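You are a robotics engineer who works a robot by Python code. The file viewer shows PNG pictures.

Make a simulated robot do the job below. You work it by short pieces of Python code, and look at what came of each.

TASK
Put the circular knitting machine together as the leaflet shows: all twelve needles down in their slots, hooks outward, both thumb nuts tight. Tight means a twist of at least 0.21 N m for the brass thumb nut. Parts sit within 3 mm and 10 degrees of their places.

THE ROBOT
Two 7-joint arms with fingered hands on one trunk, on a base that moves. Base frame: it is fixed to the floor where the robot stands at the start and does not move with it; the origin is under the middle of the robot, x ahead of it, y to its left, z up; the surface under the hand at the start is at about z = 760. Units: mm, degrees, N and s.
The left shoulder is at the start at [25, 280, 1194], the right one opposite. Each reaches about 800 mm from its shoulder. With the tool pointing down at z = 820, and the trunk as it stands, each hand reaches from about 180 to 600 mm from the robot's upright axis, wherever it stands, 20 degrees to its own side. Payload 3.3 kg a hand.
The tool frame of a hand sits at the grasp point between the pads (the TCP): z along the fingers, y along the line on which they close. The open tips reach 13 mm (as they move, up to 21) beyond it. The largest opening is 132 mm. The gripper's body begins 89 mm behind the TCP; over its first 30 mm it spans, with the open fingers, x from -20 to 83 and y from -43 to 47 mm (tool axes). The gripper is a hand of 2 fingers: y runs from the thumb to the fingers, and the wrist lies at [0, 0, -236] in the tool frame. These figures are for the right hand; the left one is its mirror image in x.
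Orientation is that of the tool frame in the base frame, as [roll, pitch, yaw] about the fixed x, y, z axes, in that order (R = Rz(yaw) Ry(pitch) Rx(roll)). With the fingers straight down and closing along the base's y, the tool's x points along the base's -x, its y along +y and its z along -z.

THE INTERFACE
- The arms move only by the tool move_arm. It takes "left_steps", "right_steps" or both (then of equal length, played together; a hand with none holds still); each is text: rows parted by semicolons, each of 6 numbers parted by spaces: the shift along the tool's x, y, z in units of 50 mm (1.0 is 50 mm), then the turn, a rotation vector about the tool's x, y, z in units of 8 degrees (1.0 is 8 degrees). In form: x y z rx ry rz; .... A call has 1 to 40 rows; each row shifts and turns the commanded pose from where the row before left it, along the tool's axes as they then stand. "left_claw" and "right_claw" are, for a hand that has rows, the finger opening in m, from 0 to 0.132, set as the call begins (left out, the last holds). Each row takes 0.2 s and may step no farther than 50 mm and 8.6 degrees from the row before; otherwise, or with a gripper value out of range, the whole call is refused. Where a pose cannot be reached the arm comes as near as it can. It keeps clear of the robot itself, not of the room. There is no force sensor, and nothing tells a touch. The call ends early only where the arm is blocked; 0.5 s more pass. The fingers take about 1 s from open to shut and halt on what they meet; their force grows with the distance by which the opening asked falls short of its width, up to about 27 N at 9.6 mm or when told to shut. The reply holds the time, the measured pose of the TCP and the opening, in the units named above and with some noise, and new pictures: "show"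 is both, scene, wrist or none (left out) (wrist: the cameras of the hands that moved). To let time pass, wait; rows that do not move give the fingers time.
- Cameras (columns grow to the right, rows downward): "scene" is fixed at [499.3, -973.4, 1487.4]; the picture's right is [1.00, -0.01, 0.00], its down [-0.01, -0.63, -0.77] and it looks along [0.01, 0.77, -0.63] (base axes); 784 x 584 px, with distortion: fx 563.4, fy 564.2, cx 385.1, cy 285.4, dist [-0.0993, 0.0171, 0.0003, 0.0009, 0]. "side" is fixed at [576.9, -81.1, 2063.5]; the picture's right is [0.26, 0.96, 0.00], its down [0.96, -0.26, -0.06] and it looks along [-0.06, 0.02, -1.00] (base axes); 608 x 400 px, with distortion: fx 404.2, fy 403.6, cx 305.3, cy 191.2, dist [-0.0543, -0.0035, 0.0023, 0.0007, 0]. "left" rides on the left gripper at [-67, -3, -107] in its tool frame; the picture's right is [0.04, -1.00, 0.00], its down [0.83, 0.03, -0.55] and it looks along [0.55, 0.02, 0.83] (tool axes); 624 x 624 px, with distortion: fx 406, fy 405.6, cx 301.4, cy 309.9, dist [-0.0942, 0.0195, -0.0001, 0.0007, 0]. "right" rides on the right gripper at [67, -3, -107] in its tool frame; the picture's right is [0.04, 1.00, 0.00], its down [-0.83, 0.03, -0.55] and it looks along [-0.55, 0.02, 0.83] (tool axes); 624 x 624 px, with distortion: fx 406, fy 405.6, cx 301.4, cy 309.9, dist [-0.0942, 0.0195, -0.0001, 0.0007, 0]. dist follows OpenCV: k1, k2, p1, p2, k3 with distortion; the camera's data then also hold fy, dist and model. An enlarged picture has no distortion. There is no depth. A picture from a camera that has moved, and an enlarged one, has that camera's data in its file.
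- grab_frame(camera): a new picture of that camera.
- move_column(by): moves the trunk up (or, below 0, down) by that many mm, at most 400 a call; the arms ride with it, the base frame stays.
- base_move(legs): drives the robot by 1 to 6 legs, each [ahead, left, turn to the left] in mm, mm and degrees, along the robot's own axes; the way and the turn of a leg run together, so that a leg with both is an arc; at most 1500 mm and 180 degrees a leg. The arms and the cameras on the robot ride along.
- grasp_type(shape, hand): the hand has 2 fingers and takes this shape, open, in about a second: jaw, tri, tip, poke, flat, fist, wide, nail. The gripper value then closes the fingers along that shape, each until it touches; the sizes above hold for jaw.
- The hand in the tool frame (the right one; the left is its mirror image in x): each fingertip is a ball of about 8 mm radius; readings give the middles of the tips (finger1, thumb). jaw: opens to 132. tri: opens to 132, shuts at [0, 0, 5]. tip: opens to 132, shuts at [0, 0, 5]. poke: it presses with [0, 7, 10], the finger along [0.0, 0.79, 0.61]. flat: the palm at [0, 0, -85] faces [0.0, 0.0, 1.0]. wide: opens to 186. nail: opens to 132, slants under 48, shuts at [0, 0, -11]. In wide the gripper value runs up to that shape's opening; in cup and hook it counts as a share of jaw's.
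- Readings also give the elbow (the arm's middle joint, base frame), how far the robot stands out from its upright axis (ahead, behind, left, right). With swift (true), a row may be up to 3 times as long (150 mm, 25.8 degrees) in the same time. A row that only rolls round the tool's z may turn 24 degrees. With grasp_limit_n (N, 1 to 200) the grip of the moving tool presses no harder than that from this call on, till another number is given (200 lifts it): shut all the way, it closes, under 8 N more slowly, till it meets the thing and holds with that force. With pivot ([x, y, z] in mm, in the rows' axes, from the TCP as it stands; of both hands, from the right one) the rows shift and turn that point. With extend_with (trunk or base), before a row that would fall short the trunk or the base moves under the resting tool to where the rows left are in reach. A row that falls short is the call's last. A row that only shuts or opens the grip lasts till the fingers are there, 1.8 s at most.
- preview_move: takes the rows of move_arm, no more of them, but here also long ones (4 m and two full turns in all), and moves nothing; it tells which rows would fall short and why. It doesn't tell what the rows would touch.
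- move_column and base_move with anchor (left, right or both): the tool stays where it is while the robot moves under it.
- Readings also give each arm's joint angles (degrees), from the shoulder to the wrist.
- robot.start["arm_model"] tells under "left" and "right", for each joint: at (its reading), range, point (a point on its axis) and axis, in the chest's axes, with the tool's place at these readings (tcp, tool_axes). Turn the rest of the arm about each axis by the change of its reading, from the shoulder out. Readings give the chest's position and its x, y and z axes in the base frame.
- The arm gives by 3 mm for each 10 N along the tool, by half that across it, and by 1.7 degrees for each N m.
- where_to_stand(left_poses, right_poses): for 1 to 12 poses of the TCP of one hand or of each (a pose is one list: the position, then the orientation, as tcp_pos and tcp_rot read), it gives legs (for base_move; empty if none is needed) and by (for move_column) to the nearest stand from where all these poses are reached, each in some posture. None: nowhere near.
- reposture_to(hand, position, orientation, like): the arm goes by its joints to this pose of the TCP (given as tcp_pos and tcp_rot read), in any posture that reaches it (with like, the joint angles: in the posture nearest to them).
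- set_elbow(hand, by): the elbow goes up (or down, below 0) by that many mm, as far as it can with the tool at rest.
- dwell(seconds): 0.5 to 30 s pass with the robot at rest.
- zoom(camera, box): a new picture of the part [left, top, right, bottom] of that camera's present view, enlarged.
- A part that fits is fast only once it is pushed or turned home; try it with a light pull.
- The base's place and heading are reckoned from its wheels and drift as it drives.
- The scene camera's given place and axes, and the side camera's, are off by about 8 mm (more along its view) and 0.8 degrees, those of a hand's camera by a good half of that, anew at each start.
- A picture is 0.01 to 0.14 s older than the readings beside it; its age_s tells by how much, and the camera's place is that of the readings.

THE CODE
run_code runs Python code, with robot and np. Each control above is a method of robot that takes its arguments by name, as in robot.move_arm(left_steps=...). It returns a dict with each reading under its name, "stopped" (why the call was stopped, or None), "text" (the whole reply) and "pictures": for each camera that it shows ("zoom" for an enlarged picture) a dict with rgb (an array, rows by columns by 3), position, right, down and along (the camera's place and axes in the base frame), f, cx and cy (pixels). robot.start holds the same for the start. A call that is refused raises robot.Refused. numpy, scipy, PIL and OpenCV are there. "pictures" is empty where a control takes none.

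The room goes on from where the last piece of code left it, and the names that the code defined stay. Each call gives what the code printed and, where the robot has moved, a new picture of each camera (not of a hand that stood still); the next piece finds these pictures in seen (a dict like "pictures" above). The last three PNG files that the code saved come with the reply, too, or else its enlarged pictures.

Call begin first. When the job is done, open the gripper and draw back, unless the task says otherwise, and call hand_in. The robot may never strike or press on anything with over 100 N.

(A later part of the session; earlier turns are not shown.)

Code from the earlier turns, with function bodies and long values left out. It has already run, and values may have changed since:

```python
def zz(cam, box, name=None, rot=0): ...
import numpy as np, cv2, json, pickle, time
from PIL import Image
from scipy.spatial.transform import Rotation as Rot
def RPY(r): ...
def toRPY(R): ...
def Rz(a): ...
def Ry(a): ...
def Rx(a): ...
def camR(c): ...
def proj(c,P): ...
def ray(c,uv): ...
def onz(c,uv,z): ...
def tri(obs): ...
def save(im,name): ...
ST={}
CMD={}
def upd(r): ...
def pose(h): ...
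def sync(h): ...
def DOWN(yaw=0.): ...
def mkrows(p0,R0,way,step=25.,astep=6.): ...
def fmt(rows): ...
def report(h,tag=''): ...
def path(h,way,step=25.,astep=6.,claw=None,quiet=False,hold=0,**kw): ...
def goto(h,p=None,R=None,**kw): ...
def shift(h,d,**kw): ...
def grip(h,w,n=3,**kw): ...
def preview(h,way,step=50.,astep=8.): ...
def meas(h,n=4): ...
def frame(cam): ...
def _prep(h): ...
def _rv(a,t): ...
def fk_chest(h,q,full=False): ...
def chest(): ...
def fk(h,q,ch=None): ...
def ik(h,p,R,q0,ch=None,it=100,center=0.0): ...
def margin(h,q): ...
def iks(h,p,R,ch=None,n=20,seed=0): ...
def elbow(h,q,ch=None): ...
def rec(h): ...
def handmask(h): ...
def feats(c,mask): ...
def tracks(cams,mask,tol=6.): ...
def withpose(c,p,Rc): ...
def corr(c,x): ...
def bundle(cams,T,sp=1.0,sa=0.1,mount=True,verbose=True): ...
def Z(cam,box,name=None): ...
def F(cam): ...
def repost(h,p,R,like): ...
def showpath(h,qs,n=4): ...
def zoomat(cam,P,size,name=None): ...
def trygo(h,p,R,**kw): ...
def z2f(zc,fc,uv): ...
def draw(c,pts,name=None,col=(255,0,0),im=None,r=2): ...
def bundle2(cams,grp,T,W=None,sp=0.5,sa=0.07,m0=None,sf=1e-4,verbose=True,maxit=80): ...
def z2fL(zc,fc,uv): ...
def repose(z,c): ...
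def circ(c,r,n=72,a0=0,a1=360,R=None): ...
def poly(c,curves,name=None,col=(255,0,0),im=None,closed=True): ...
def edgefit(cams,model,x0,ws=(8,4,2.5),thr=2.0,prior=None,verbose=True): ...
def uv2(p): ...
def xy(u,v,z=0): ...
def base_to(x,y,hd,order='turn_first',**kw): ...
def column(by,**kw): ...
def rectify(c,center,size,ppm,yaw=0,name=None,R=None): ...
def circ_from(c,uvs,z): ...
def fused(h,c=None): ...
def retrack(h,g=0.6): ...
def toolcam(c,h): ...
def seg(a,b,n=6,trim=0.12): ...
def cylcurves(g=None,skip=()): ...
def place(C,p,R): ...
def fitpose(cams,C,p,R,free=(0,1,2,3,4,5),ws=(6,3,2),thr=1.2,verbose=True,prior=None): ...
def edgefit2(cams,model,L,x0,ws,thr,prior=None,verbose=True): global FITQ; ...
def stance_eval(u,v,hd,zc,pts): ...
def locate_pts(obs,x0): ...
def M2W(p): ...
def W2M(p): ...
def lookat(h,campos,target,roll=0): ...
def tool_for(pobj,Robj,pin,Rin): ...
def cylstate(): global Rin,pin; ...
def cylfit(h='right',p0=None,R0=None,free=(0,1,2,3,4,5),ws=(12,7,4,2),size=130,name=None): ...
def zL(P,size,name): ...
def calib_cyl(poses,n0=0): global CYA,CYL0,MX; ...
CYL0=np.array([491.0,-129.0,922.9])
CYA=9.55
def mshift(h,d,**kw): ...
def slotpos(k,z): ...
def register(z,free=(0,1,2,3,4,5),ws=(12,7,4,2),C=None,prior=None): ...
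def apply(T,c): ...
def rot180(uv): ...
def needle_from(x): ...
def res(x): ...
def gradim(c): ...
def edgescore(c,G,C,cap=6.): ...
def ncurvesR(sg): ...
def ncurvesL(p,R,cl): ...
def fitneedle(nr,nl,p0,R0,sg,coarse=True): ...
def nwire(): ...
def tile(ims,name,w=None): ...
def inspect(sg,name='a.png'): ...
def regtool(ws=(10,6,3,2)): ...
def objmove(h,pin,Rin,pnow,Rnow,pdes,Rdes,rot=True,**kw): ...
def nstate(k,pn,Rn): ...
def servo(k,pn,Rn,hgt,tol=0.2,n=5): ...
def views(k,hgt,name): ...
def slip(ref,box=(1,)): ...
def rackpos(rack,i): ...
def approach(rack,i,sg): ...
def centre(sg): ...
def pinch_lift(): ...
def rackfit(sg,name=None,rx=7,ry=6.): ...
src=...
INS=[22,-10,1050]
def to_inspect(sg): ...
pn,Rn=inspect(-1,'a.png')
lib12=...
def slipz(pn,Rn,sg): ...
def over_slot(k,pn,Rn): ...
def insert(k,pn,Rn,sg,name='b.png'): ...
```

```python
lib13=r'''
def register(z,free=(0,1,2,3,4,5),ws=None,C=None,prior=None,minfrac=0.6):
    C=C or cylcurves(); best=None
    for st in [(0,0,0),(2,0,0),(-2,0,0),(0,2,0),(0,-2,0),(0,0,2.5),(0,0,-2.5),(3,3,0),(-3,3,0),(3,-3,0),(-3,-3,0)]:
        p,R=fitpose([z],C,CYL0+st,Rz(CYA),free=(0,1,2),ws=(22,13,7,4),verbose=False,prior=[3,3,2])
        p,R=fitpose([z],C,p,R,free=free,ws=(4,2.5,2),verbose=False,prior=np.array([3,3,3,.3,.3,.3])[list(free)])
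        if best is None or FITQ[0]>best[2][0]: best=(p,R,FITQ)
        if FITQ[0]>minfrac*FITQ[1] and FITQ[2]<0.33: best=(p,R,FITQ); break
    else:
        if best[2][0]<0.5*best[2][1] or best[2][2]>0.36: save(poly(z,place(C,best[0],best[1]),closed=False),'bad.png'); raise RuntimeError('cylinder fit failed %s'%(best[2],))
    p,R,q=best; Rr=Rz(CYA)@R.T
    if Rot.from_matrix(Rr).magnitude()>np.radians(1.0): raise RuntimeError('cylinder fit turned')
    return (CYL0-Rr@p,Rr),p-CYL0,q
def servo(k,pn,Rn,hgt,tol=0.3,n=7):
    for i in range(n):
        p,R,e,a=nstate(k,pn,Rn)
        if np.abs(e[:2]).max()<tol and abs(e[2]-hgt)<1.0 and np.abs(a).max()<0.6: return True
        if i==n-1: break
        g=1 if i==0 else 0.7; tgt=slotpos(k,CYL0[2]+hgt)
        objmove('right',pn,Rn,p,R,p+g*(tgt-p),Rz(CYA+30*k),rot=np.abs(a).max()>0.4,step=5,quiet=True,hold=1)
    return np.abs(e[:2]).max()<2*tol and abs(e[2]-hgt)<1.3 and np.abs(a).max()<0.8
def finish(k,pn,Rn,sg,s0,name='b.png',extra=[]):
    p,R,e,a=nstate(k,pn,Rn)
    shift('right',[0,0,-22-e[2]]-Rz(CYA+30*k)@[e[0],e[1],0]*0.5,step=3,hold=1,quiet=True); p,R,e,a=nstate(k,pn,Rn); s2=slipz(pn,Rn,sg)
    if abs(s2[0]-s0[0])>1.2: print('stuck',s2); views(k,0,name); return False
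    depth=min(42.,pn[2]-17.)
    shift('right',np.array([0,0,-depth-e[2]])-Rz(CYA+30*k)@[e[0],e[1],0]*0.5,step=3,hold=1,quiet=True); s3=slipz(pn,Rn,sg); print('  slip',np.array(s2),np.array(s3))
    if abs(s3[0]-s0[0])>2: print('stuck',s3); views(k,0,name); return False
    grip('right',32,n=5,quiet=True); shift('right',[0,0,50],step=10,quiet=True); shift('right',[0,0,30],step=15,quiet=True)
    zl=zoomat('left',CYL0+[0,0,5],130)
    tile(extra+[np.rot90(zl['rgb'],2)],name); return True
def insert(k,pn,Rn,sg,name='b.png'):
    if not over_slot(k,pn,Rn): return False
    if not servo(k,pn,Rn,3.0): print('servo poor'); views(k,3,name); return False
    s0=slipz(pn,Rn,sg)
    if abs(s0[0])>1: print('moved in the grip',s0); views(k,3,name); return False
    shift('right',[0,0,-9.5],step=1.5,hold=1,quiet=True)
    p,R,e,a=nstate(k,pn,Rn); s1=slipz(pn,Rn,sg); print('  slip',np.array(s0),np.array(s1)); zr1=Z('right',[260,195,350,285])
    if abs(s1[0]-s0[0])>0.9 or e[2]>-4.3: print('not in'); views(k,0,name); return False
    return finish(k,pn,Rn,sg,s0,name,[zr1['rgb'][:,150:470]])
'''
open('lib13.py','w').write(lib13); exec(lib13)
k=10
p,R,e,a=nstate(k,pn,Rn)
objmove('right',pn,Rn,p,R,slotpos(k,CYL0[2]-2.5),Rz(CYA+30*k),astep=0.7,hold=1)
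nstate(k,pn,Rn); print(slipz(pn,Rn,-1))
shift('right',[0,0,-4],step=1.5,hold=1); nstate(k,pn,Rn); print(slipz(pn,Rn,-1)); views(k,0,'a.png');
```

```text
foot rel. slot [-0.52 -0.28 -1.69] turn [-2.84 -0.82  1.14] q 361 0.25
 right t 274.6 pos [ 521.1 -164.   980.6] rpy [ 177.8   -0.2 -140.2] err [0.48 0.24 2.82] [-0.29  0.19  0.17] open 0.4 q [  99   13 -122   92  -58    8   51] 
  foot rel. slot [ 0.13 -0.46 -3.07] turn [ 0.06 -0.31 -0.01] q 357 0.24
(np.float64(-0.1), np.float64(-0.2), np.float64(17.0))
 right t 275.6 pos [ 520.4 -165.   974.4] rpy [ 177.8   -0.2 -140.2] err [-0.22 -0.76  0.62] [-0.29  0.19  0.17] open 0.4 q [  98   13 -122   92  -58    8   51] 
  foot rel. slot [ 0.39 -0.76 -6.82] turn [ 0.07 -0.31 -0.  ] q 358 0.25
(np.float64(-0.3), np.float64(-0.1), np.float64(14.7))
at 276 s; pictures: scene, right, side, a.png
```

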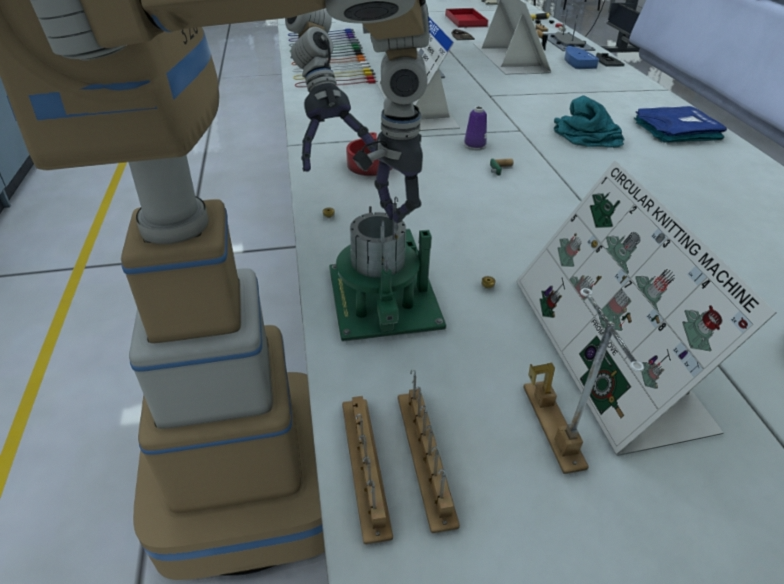

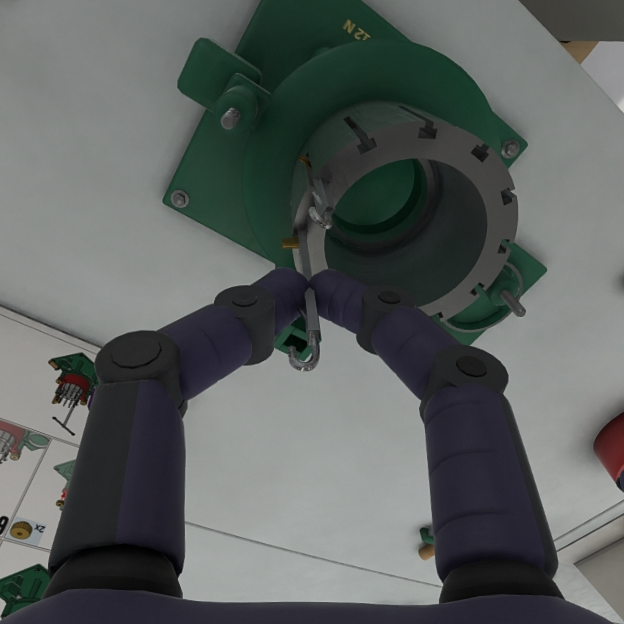

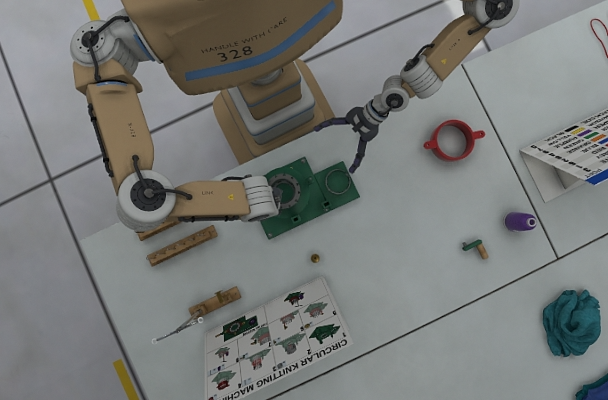

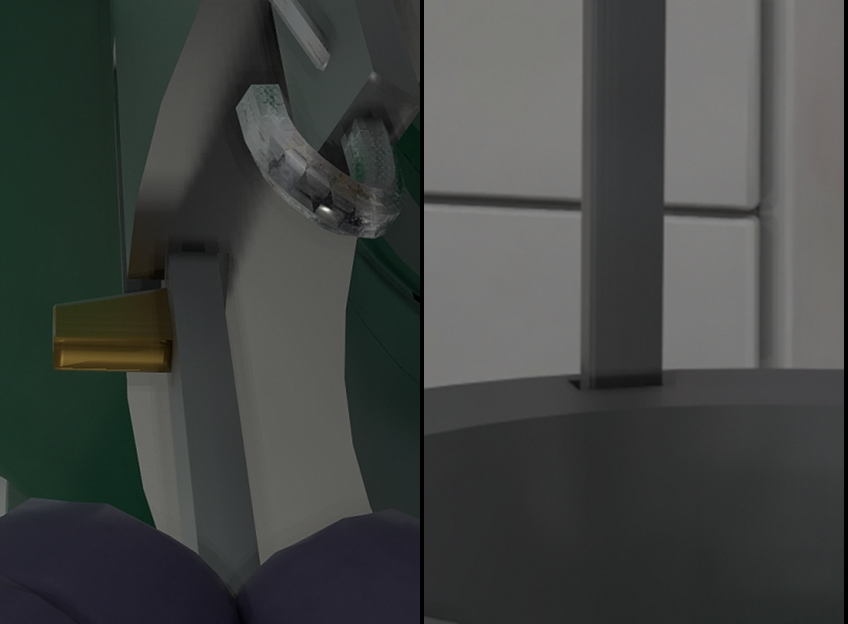

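```python
print(finish(10,pn,Rn,-1,(0,0,0),'c.png'))
def do_needle(rack,i,sg,k,tag=''):
    global pn,Rn
    if not approach(rack,i,sg): return False
    for it in range(5):
        x,im=rackfit(sg)
        if abs(x[0])<0.8 and abs(x[1]-0.6)<0.7: break
        if np.abs(x[:2]).max()>4.5 or it==4: save(im,'a.png'); print('rack fit doubtful'); return False
        shift('right',CMD['right'][1]@np.array([x[0],x[1]-0.6,0])*0.7,quiet=True,hold=1)
    if not pinch_lift(): print('nothing held'); return False
    if not to_inspect(sg): return False
    pn,Rn=inspect(sg,'i.png'); ii=np.array(Image.open('i.png')); import os; os.remove('i.png')
    tile([im,ii],'a%s.png'%tag)
    if not(55<pn[2]<61.5 and abs(pn[0])<3): print('odd grip'); return False
    return True
print(do_needle(0,2,-1,11))
```

```text
foot rel. slot [ 0.37 -0.75 -6.87] turn [ 0.07 -0.29 -0.  ] q 354 0.24
  foot rel. slot [  0.54   0.15 -22.27] turn [ 0.13 -0.34  0.01] q 377 0.25
  slip [ 0.1  0.  15.9] [ 0.   0.1 17.2]
True
 right t 290.2 pos [ 469.5 -493.2  827.9] rpy [179.9   0.2  99.3] err [-1.36 -0.52  0.4 ] [-0.18 -0.13 -0.25] open 30.9 q [  74   64 -124   94  -42  -10  120] 
  rack fit x,y,tilt [ 1.3 -0.3  1. ] scores 0.26 17.0 tcp z 827.7
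  rack fit x,y,tilt [ 0.4 -0.2  1. ] scores 0.27 16.2 tcp z 827.6
  rack fit x,y,tilt [0.2 0.5 0.8] scores 0.25 14.5 tcp z 827.4
  tips [[0.1, 8.0, 5.2], [-0.5, -7.5, 4.0]] [[-0.1, 6.5, 4.9], [-0.5, -7.5, 4.0]]
 right t 302.7 pos [ 515.6 -135.1 1049.9] rpy [-180.    -0.1 -170.7] err [ 1.25  0.11 -0.1 ] [-0.02  0.1  -0.25] open 0.2 q [ 108    9 -114   94  -68   16   87] 
needle x [ 0.79  0.43 -1.88 -0.27 -2.81 -0.31] (86, 88, 48, 58, 0.25) foot in tool [-0.17 -2.78 59.31] reg [ 0.74 -0.79 -0.13] [ 2.1  -1.33  1.66]
True
at 303 s; pictures: scene, right, side, c.png, a.png
```

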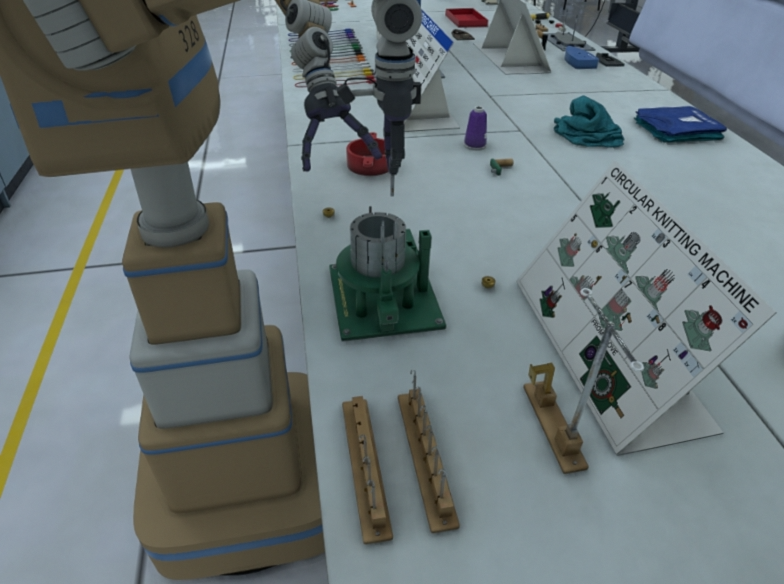

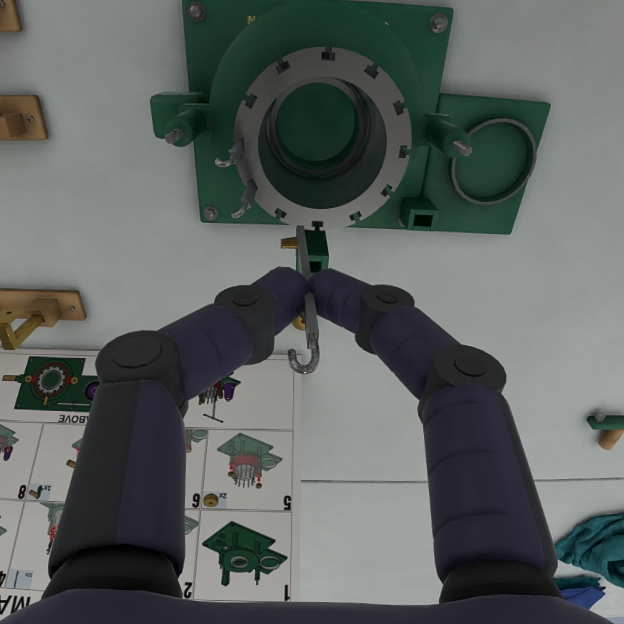

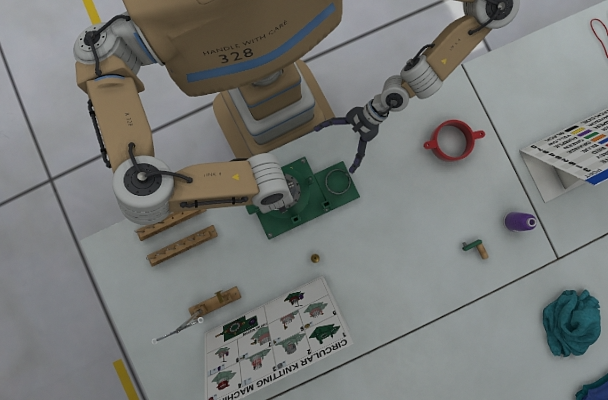

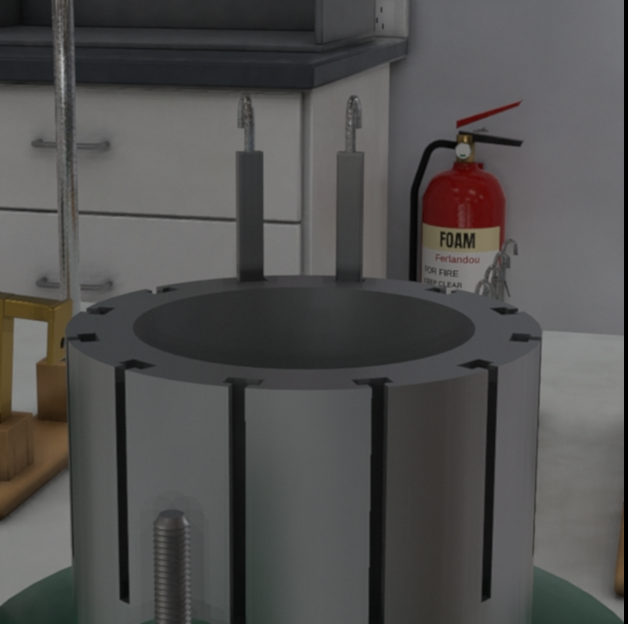

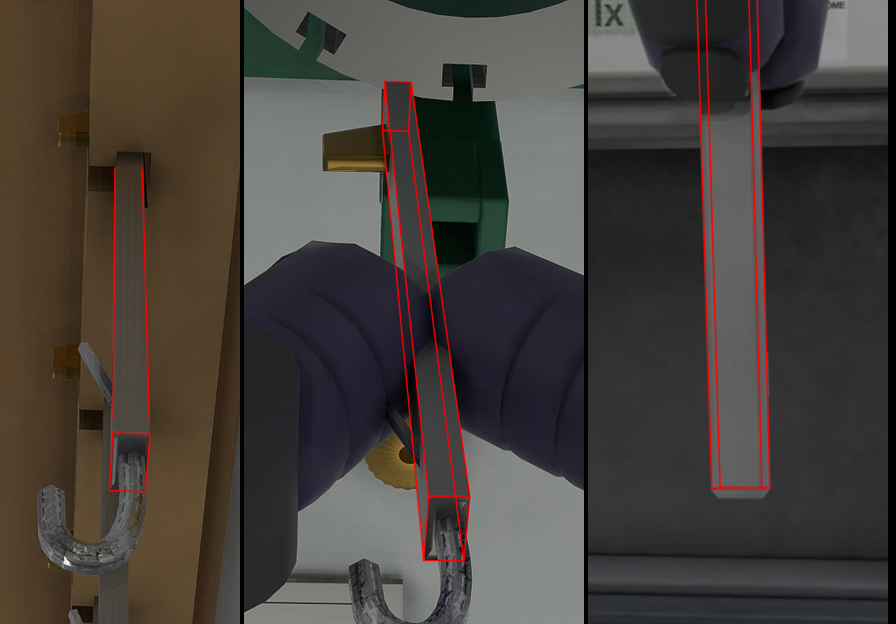

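```python
ok=insert(11,pn,Rn,-1); print(ok)
if ok: print(do_needle(0,3,-1,0))
```

```text
right t 306.1 pos [ 533.  -144.6  991.3] rpy [ 177.2    0.1 -109.9] err [-0.66  0.8   0.02] [-0.17  0.05  0.24] open 0.2 q [ 104    7 -128   87  -53   18   23] 
  foot rel. slot [-0.76 -0.9   8.44] turn [-0.11 -0.05  0.26] q 360 0.25
  foot rel. slot [-0.43 -0.09  3.63] turn [-0.13 -0.14  0.28] q 365 0.25
  foot rel. slot [-0.37  0.27  3.08] turn [-0.13 -0.17  0.3 ] q 369 0.26
  foot rel. slot [0.55 0.09 2.94] turn [-0.13 -0.15  0.27] q 361 0.25
  foot rel. slot [ 0.18 -0.25  3.36] turn [-0.1  -0.12  0.26] q 363 0.24
  foot rel. slot [ 0.85 -0.28 -2.62] turn [-0.07 -0.12  0.28] q 355 0.25
  slip [ 0.1 -1.  23. ] [3.3 1.2 5.3]
not in
False
at 310 s; pictures: scene, right, side, b.png
```

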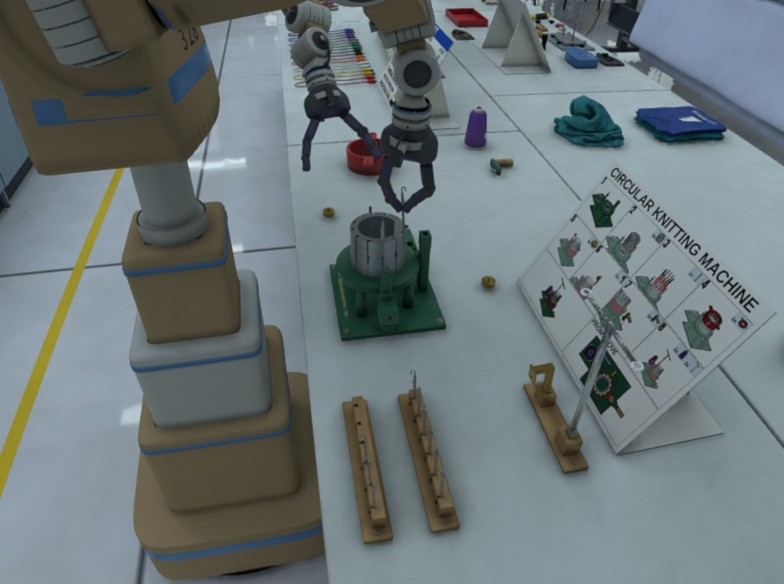

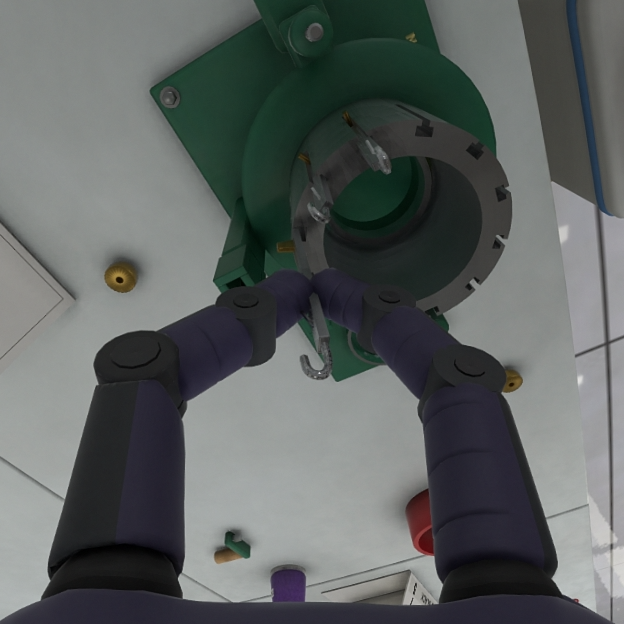

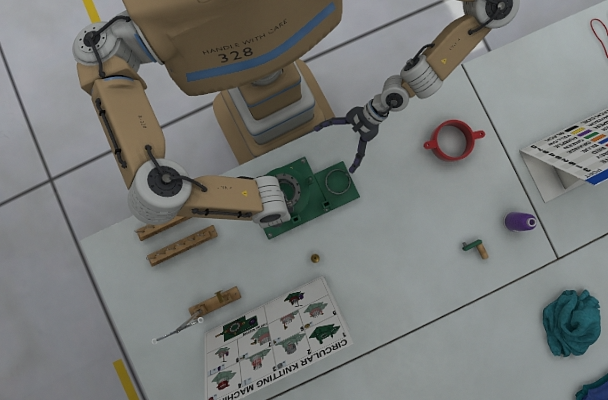

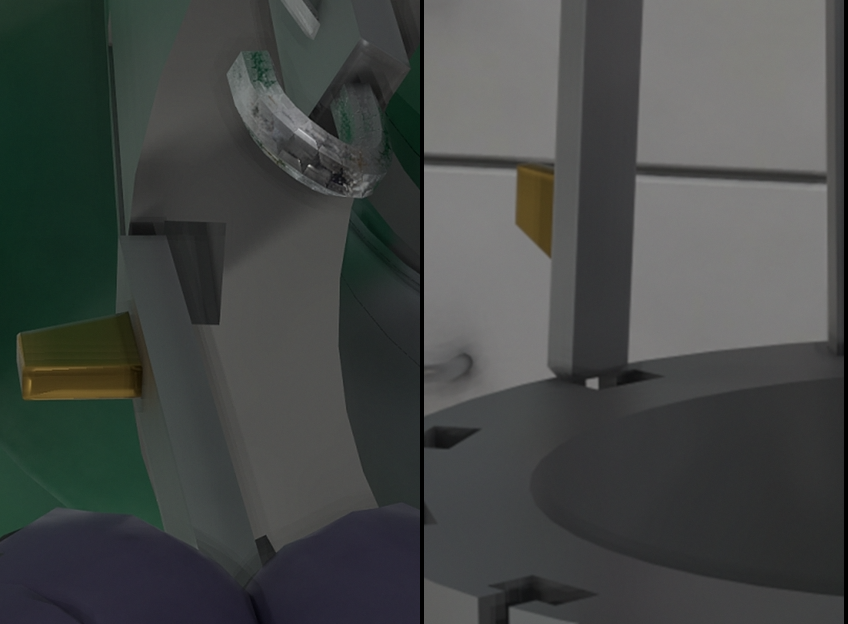

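```python
shift('right',[0,0,12],step=3,hold=1); print(ST['right_fingertips'])
lib14=r'''
def refit(pn,Rn,sg,rng=1.5,name=None):
    """hand camera only: sideways place, sideways tilt and slide along the needle; the rest is kept"""
    z=toolcam(Z('right',[225,205,385,365]),'right'); G=gradim(z); CR=ncurvesR(sg); piv=np.array([0,0,53.])
    def pr(x):
        R=Rn@Rot.from_rotvec([0,x[1],0],degrees=True).as_matrix(); return pn+Rn@(piv+[x[0],0,x[2]])-R@piv,R
    x=np.zeros(3)
    for f in(1,0.25):
        b=max((edgescore(z,G,place(CR[:5],*pr(x+[a,t,0]))),a,t) for a in np.arange(-rng*.6*f,rng*.6*f+.001,0.12*f**.5) for t in np.arange(-2.2*rng*f,2.2*rng*f+.001,0.2*f**.5)); x+=[b[1],b[2],0]
        s=max((1.5*edgescore(z,G,place(CR[6:],*pr(x+[0,0,d])),20)+edgescore(z,G,place(CR[5:6],*pr(x+[0,0,d])),8),d) for d in np.arange(-2*rng*f,2*rng*f+.001,0.1)); x[2]+=s[1]
    p,R=pr(x); print('  refit',x,'score',round(b[0],1),round(s[0],1),'foot',p,'tilt',np.degrees(np.arcsin(R[:2,2])))
    if name: save(poly(z,place(nwire(),p,R),closed=False)[:,100:520],name)
    return p,R,x
'''
open('lib14.py','w').write(lib14); exec(lib14)
pn2,Rn2,x=refit(pn,Rn,-1,3,'a.png')
```

```text
right t 311.5 pos [ 533.8 -145.8  988.8] rpy [ 177.2    0.2 -109.9] err [-0.98 -0.74  0.92] [-0.08  0.02  0.24] open 0.1 q [ 104    7 -128   86  -53   18   22] 
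[[-0.6, 8.0, 5.7], [-0.1, -6.2, 3.9]]
  refit [-0.75 -3.75  0.6 ] score 4.3 36.9 foot [-0.16 -5.46 58.47] tilt [-0.3   6.56]
at 312 s; pictures: scene, right, side, a.png
```

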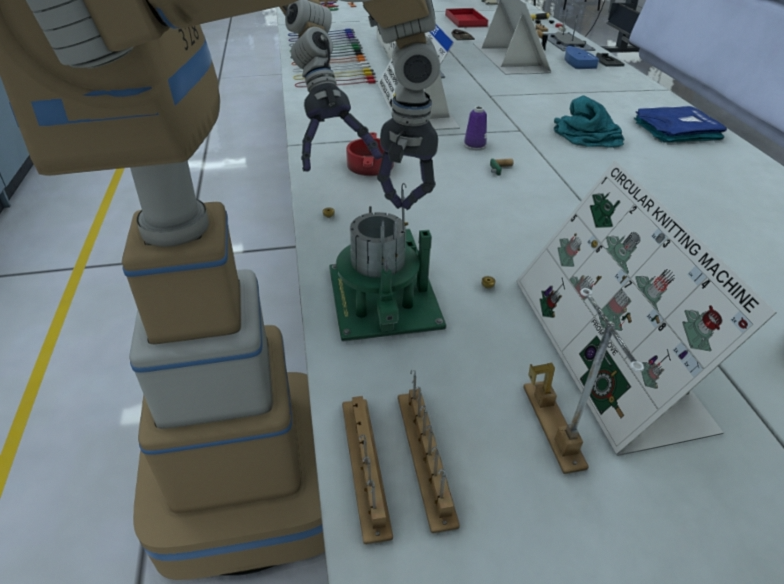

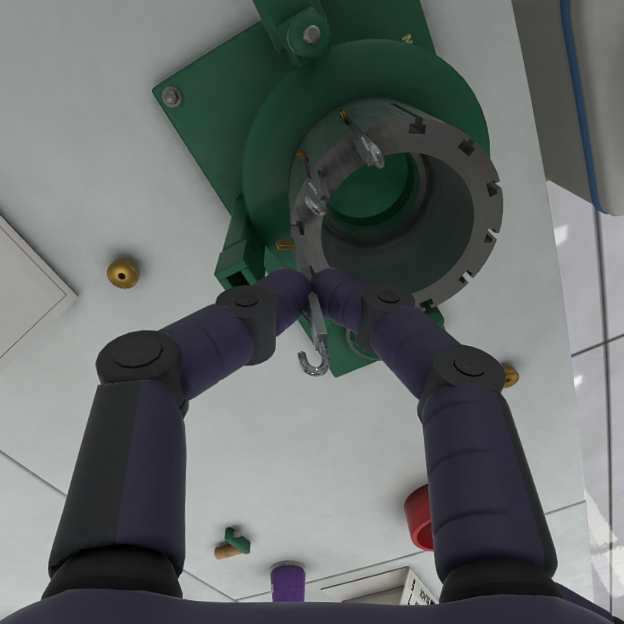

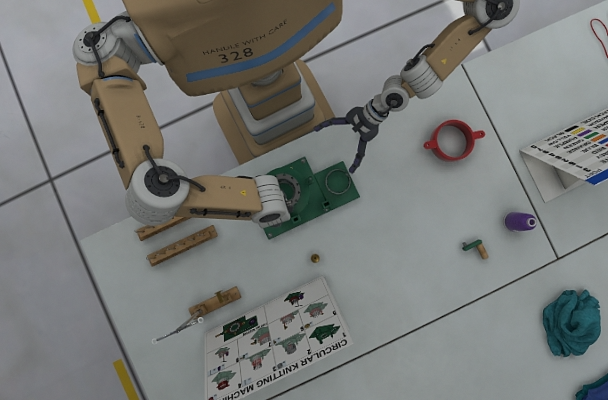

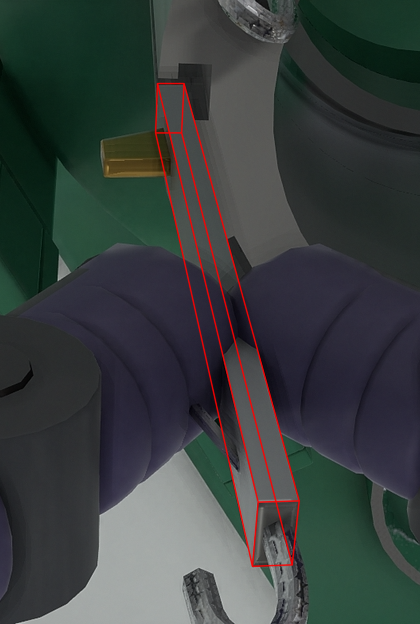

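```python
lib15=r'''
NG={}
def servo(k,sg,hgt,tol=0.35,n=9):
    for i in range(n):
        NG['p'],NG['R'],x=refit(NG['p'],NG['R'],sg); pn,Rn=NG['p'],NG['R']
        p,R,e,a=nstate(k,pn,Rn)
        if np.abs(e[:2]).max()<tol and abs(e[2]-hgt)<0.9 and np.abs(a).max()<0.8 and np.abs(x).max()<0.5: return True
        if i==n-1: break
        g=1 if i==0 else 0.7; tgt=slotpos(k,CYL0[2]+hgt)
        objmove('right',pn,Rn,p,R,p+g*(tgt-p),Rz(CYA+30*k),rot=np.abs(a).max()>0.5,step=5,astep=2,quiet=True,hold=1)
    return np.abs(e[:2]).max()<1.6*tol and abs(e[2]-hgt)<1.3 and np.abs(a).max()<1
def insert(k,pn,Rn,sg,name='b.png',there=False):
    NG['p'],NG['R']=pn,Rn
    if not there and not over_slot(k,pn,Rn): return False
    if not servo(k,sg,2.6): print('servo poor'); views(k,3,name); return False
    pn,Rn=NG['p'],NG['R']; s0=slipz(pn,Rn,sg); p,R,e0,a=nstate(k,pn,Rn); v=Z('right',[260,195,350,285])
    shift('right',[0,0,-3.6-e0[2]],step=1.3,hold=1,quiet=True)
    p,R,e,a=nstate(k,pn,Rn); s1=slipz(pn,Rn,sg); print('  slip',np.array(s0),np.array(s1)); zr1=Z('right',[260,195,350,285])
    if abs(s1[0]-s0[0])>0.7 or e[2]>-2.3 or abs(s1[1]-s0[1])>0.7:
        print('not in'); tile([v['rgb'][:,100:520],zr1['rgb'][:,100:520]],name); shift('right',[0,0,8],step=3,hold=1,quiet=True); return False
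    shift('right',[0,0,-4.5],step=1.5,hold=1,quiet=True)
    p,R,e,a=nstate(k,pn,Rn); s1=slipz(pn,Rn,sg); zr1=Z('right',[260,195,350,285])
    if abs(s1[0]-s0[0])>0.9 or e[2]>-6: print('not in (2)',s1); views(k,0,name); return False
    return finish(k,pn,Rn,sg,s0,name,[zr1['rgb'][:,150:470]])
def inspect(sg,name='a.png',init=None):
    Rh=np.array([[0,sg,0],[sg,0,0],[0,0,-1.]]).T
    p1,R1=(np.array([0,0.6,58.3]),Rh) if init is None else init
    zr=zoomat('right',CYL0,125); TR,dR,qR=register(zr)
    zl=zoomat('left',CYL0,125); TL,dL,qL=register(zl,free=(0,1,2))
    nr0=Z('right',[225,205,385,365]); nr=apply(TR,nr0)
    tc=toolcam(nr0,'right'); Rt=camR(nr).T@camR(tc); pt=nr['position']-Rt@tc['position']
    p0=pt+Rt@p1; R0=Rt@R1
    nl=apply(TL,zoomat('left',p0+[0,0,20],70))
    p,R,x,q=fitneedle(nr,nl,p0,R0,sg)
    pin,Rin=Rt.T@(p-pt),Rt.T@R
    print('needle x',x,q,'foot in tool',pin,'tips',ST['right_fingertips'])
    W=place(nwire(),p,R)
    tile([poly(nr,W,closed=False)[:,140:480],np.rot90(poly(nl,W,closed=False),2)[:,160:460]],name)
    return pin,Rin
'''
open('lib15.py','w').write(lib15); exec(lib15)
path('right',[(CMD['right'][0]+[0,0,60],None),(M2W(INS),DOWN(CYA))],hold=1)
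pn2,Rn2,x=refit(pn2,Rn2,-1,2)
pn,Rn=inspect(-1,'a.png',(pn2,Rn2))
```

```text
right t 314.8 pos [ 512.4 -134.5 1050. ] rpy [-179.6   -0.1 -170.3] err [-1.95  0.71  0.  ] [-0.41  0.03  0.15] open 0.1 q [ 107    9 -112   94  -70   15   86] 
  refit [ 0.18 -0.3   0.1 ] score 5.9 16.9 foot [-0.15 -5.9  58.32] tilt [-0.3   6.86]
needle x [-0.05  0.17 -0.23  0.05  0.07 -0.21] (88, 88, 58, 58, 0.26) foot in tool [-0.36 -5.82 58.56] tips [[-0.6, 8.0, 5.7], [-0.1, -6.2, 3.9]]
at 315 s; pictures: scene, right, side, a.png
```

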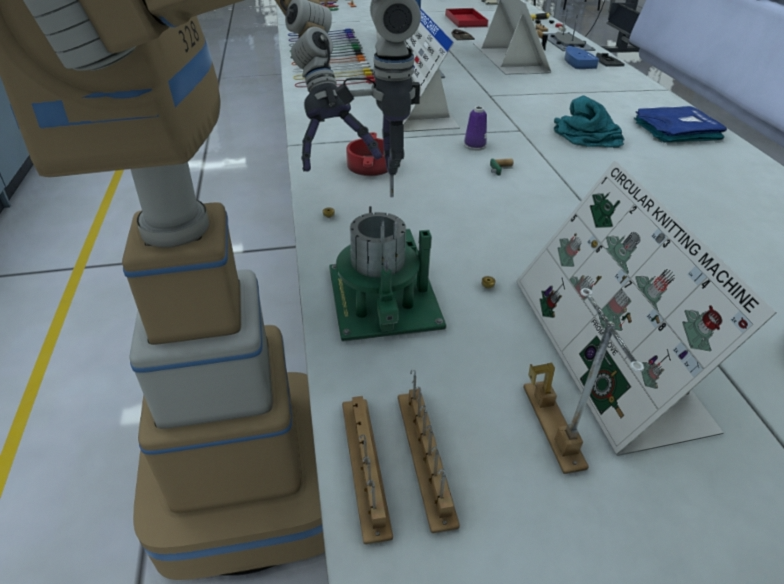

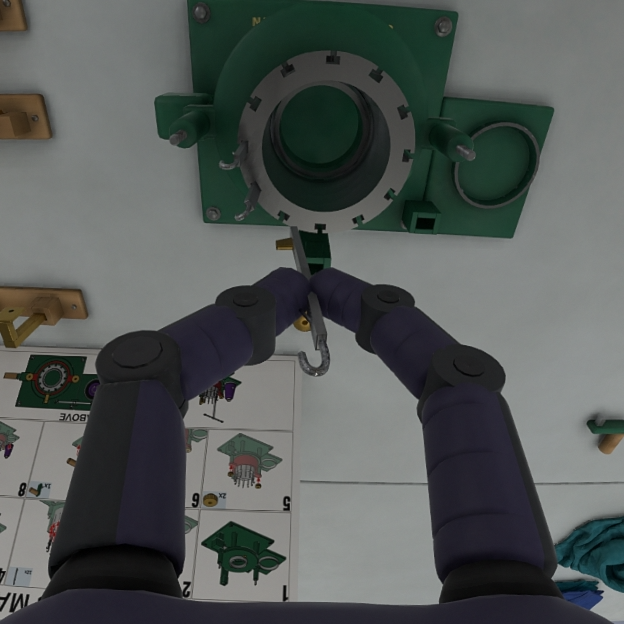

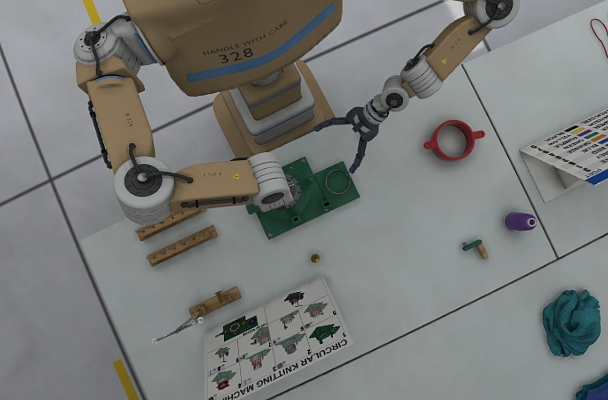

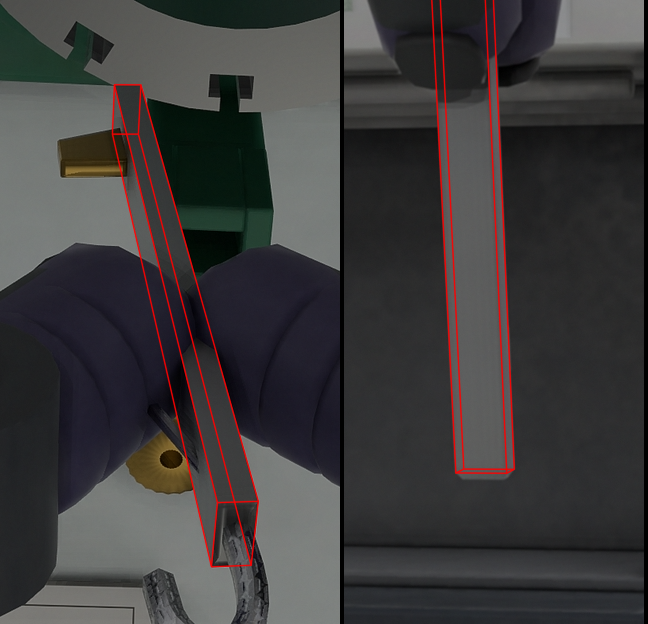

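```python
ok=insert(11,pn,Rn,-1); print(ok)
```

```text
right t 318.1 pos [ 533.1 -146.3  990.3] rpy [ 173.2    0.1 -109.8] err [-1.46 -0.4  -0.43] [-0.14  0.07  0.15] open 0.1 q [ 103    8 -126   83  -55   22   18] 
  refit [ 0.56  0.68 -0.15] score 4.7 35.4 foot [-0.36 -5.77 58.71] tilt [-0.25  6.11]
  foot rel. slot [-0.7  -1.72  9.47] turn [-0.14  0.59  0.05] q 344 0.24
  refit [ 0.02  0.08 -0.05] score 5.0 38.0 foot [-0.36 -5.72 58.76] tilt [-0.25  6.04]
  foot rel. slot [ 0.1  -0.06  2.15] turn [-0.12  0.14  0.05] q 351 0.25
  foot rel. slot [ 0.1  -0.07  2.1 ] turn [-0.12  0.17  0.04] q 349 0.26
  foot rel. slot [ 0.19  1.16 -3.83] turn [-0.09  0.19  0.06] q 358 0.26
  slip [ 0.  0. 29.] [ 0.5  0.1 28.8]
  foot rel. slot [ 0.47  1.15 -8.09] turn [-0.13  0.26  0.08] q 343 0.25
  foot rel. slot [ 0.52  1.14 -7.95] turn [-0.14  0.2   0.08] q 349 0.26
  foot rel. slot [  0.3    0.74 -21.82] turn [-0.03  0.21  0.04] q 349 0.27
  slip [ 0.3  0.1 27.7] [ 0.1  0.1 15.3]
True
at 328 s; pictures: scene, right, side, b.png
```

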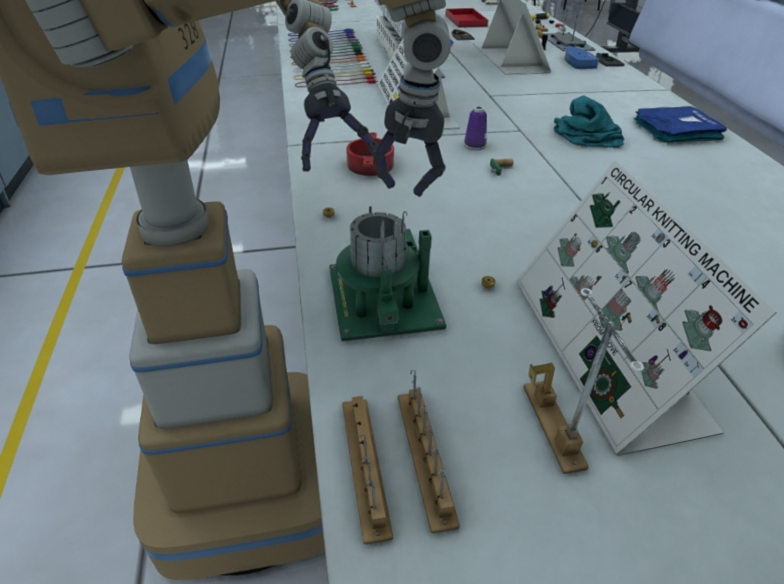

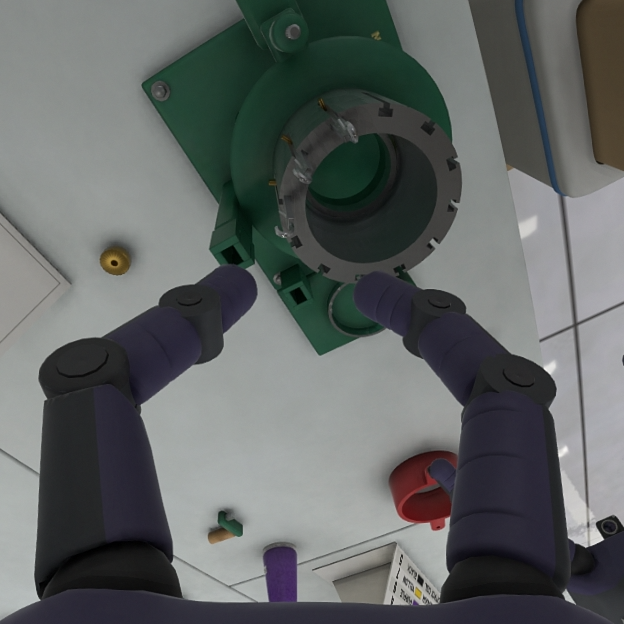

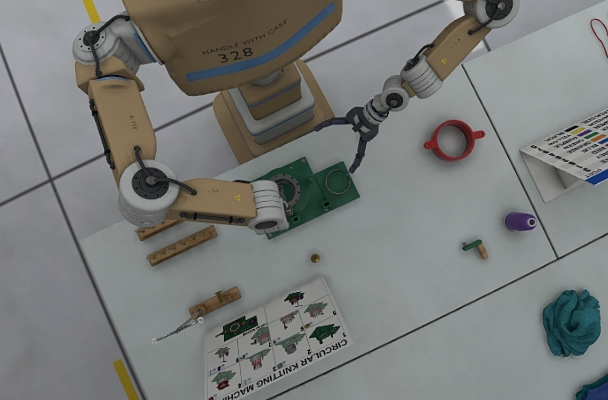

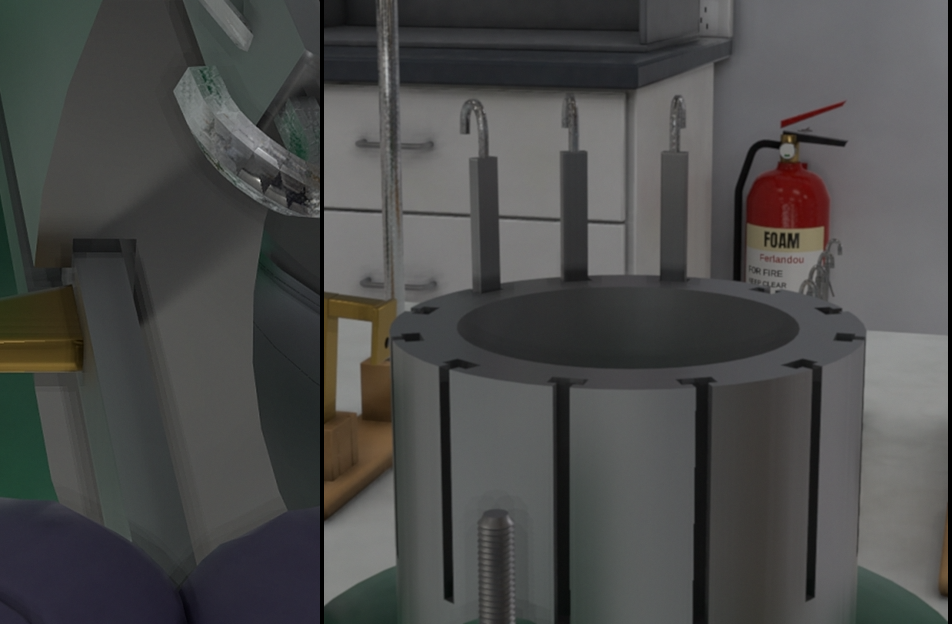

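```python
lib16=r'''
def yawrel():
    R=CMD['right'][1]@DOWN(0).T; a=np.degrees(np.arctan2(R[1,0],R[0,0]))-CYA
    return (a+130)%360-130
def approach(rack,i,sg):
    P=rackpos(rack,i); yaw=CYA+90*sg; ym=CYA+(yawrel()+90*sg)/2
    way=[(CMD['right'][0]*[1,1,0]+[0,0,max(CMD['right'][0][2],1015)],None),(M2W([P[0]*0.5,-200,1015]),DOWN(ym)),(M2W(P+[0,0,930]),DOWN(yaw)),(M2W(P+[0,0,880]),DOWN(yaw),15)]
    t=preview('right',way)
    if 'every row' not in t: print(t); return False
    path('right',way,claw=32,step=30,astep=8,quiet=True); retrack('right',0.6)
    goto('right',M2W(P+[0,0,827.5]),DOWN(yaw),step=10,hold=1); return True
def full(rack,i,sg,k,tag=''):
    if not do_needle(rack,i,sg,k): return False
    ok=insert(k,pn,Rn,sg)
    return ok
'''
open('lib16.py','w').write(lib16); exec(lib16)
print(full(0,3,-1,0))
```

```text
right t 336.2 pos [ 476.6 -526.4  829. ] rpy [-179.7   -0.1   99.5] err [ 0.1  -0.19  1.5 ] [ 0.05  0.31 -0.05] open 32.7 q [  74   66 -125   88  -40   -5  114] 
  rack fit x,y,tilt [ 1.5 -0.8  1.2] scores 0.18 16.0 tcp z 829.4
  rack fit x,y,tilt [0.8 0.3 1.2] scores 0.2 11.7 tcp z 829.4
  tips [[0.4, 7.0, 5.1], [0.2, -7.7, 4.5]] [[0.4, 7.0, 5.1], [0.2, -7.7, 4.5]]
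 right t 348.9 pos [ 514.6 -134.2 1050.6] rpy [ 179.9    0.2 -170.5] err [0.25 1.01 0.6 ] [ 0.13 -0.18 -0.05] open 0.5 q [ 106    9 -112   94  -70   14   86] 
needle x [ 0.93 -0.63 -1.73  0.25 -1.32  0.02] (85, 88, 58, 58, 0.27) foot in tool [ 0.4  -1.56 60.02] tips [[0.4, 7.0, 5.1], [0.2, -7.7, 4.5]]
 right t 353.1 pos [ 534.8 -121.5  990.4] rpy [178.5  -0.7 -80.1] err [-0.86 -0.68 -1.53] [-0.47  0.1   0.36] open 0.4 q [ 103    0 -129   81  -54   20   -5] 
  refit [ 0.02 -0.32 -0.05] score 5.1 35.1 foot [ 0.4  -1.87 60.06] tilt [0.25 1.65]
  foot rel. slot [-2.53 -2.    8.06] turn [-0.42  0.01  0.29] q 346 0.26
  refit [ 0.02 -0.02 -0.05] score 5.4 37.7 foot [ 0.4  -1.91 60.11] tilt [0.25 1.67]
  foot rel. slot [0.17 1.41 1.97] turn [-0.35 -0.16  0.3 ] q 346 0.27
  refit [ 0.02 -0.02  0.05] score 5.4 38.0 foot [ 0.4  -1.95 60.05] tilt [0.25 1.7 ]
  foot rel. slot [ 0.05 -0.15  2.6 ] turn [-0.34 -0.2   0.29] q 344 0.28
  foot rel. slot [ 0.05 -0.14  2.58] turn [-0.34 -0.19  0.29] q 351 0.29
  foot rel. slot [-0.32  0.39 -3.77] turn [-0.39 -0.16  0.35] q 342 0.28
  slip [ 0.  0. 23.] [ 0.   0.  21.9]
  foot rel. slot [-0.48  0.36 -8.45] turn [-0.37 -0.25  0.31] q 330 0.29
  foot rel. slot [-0.49  0.37 -8.51] turn [-0.34 -0.22  0.31] q 332 0.32
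  foot rel. slot [ -0.5   -0.74 -21.47] turn [-0.34 -0.23  0.33] q 322 0.26
  slip [-0.2 -0.4 17.5] [ 0.1 -0.4 15.1]
True
at 364 s; pictures: scene, right, side, a.png, b.png
```

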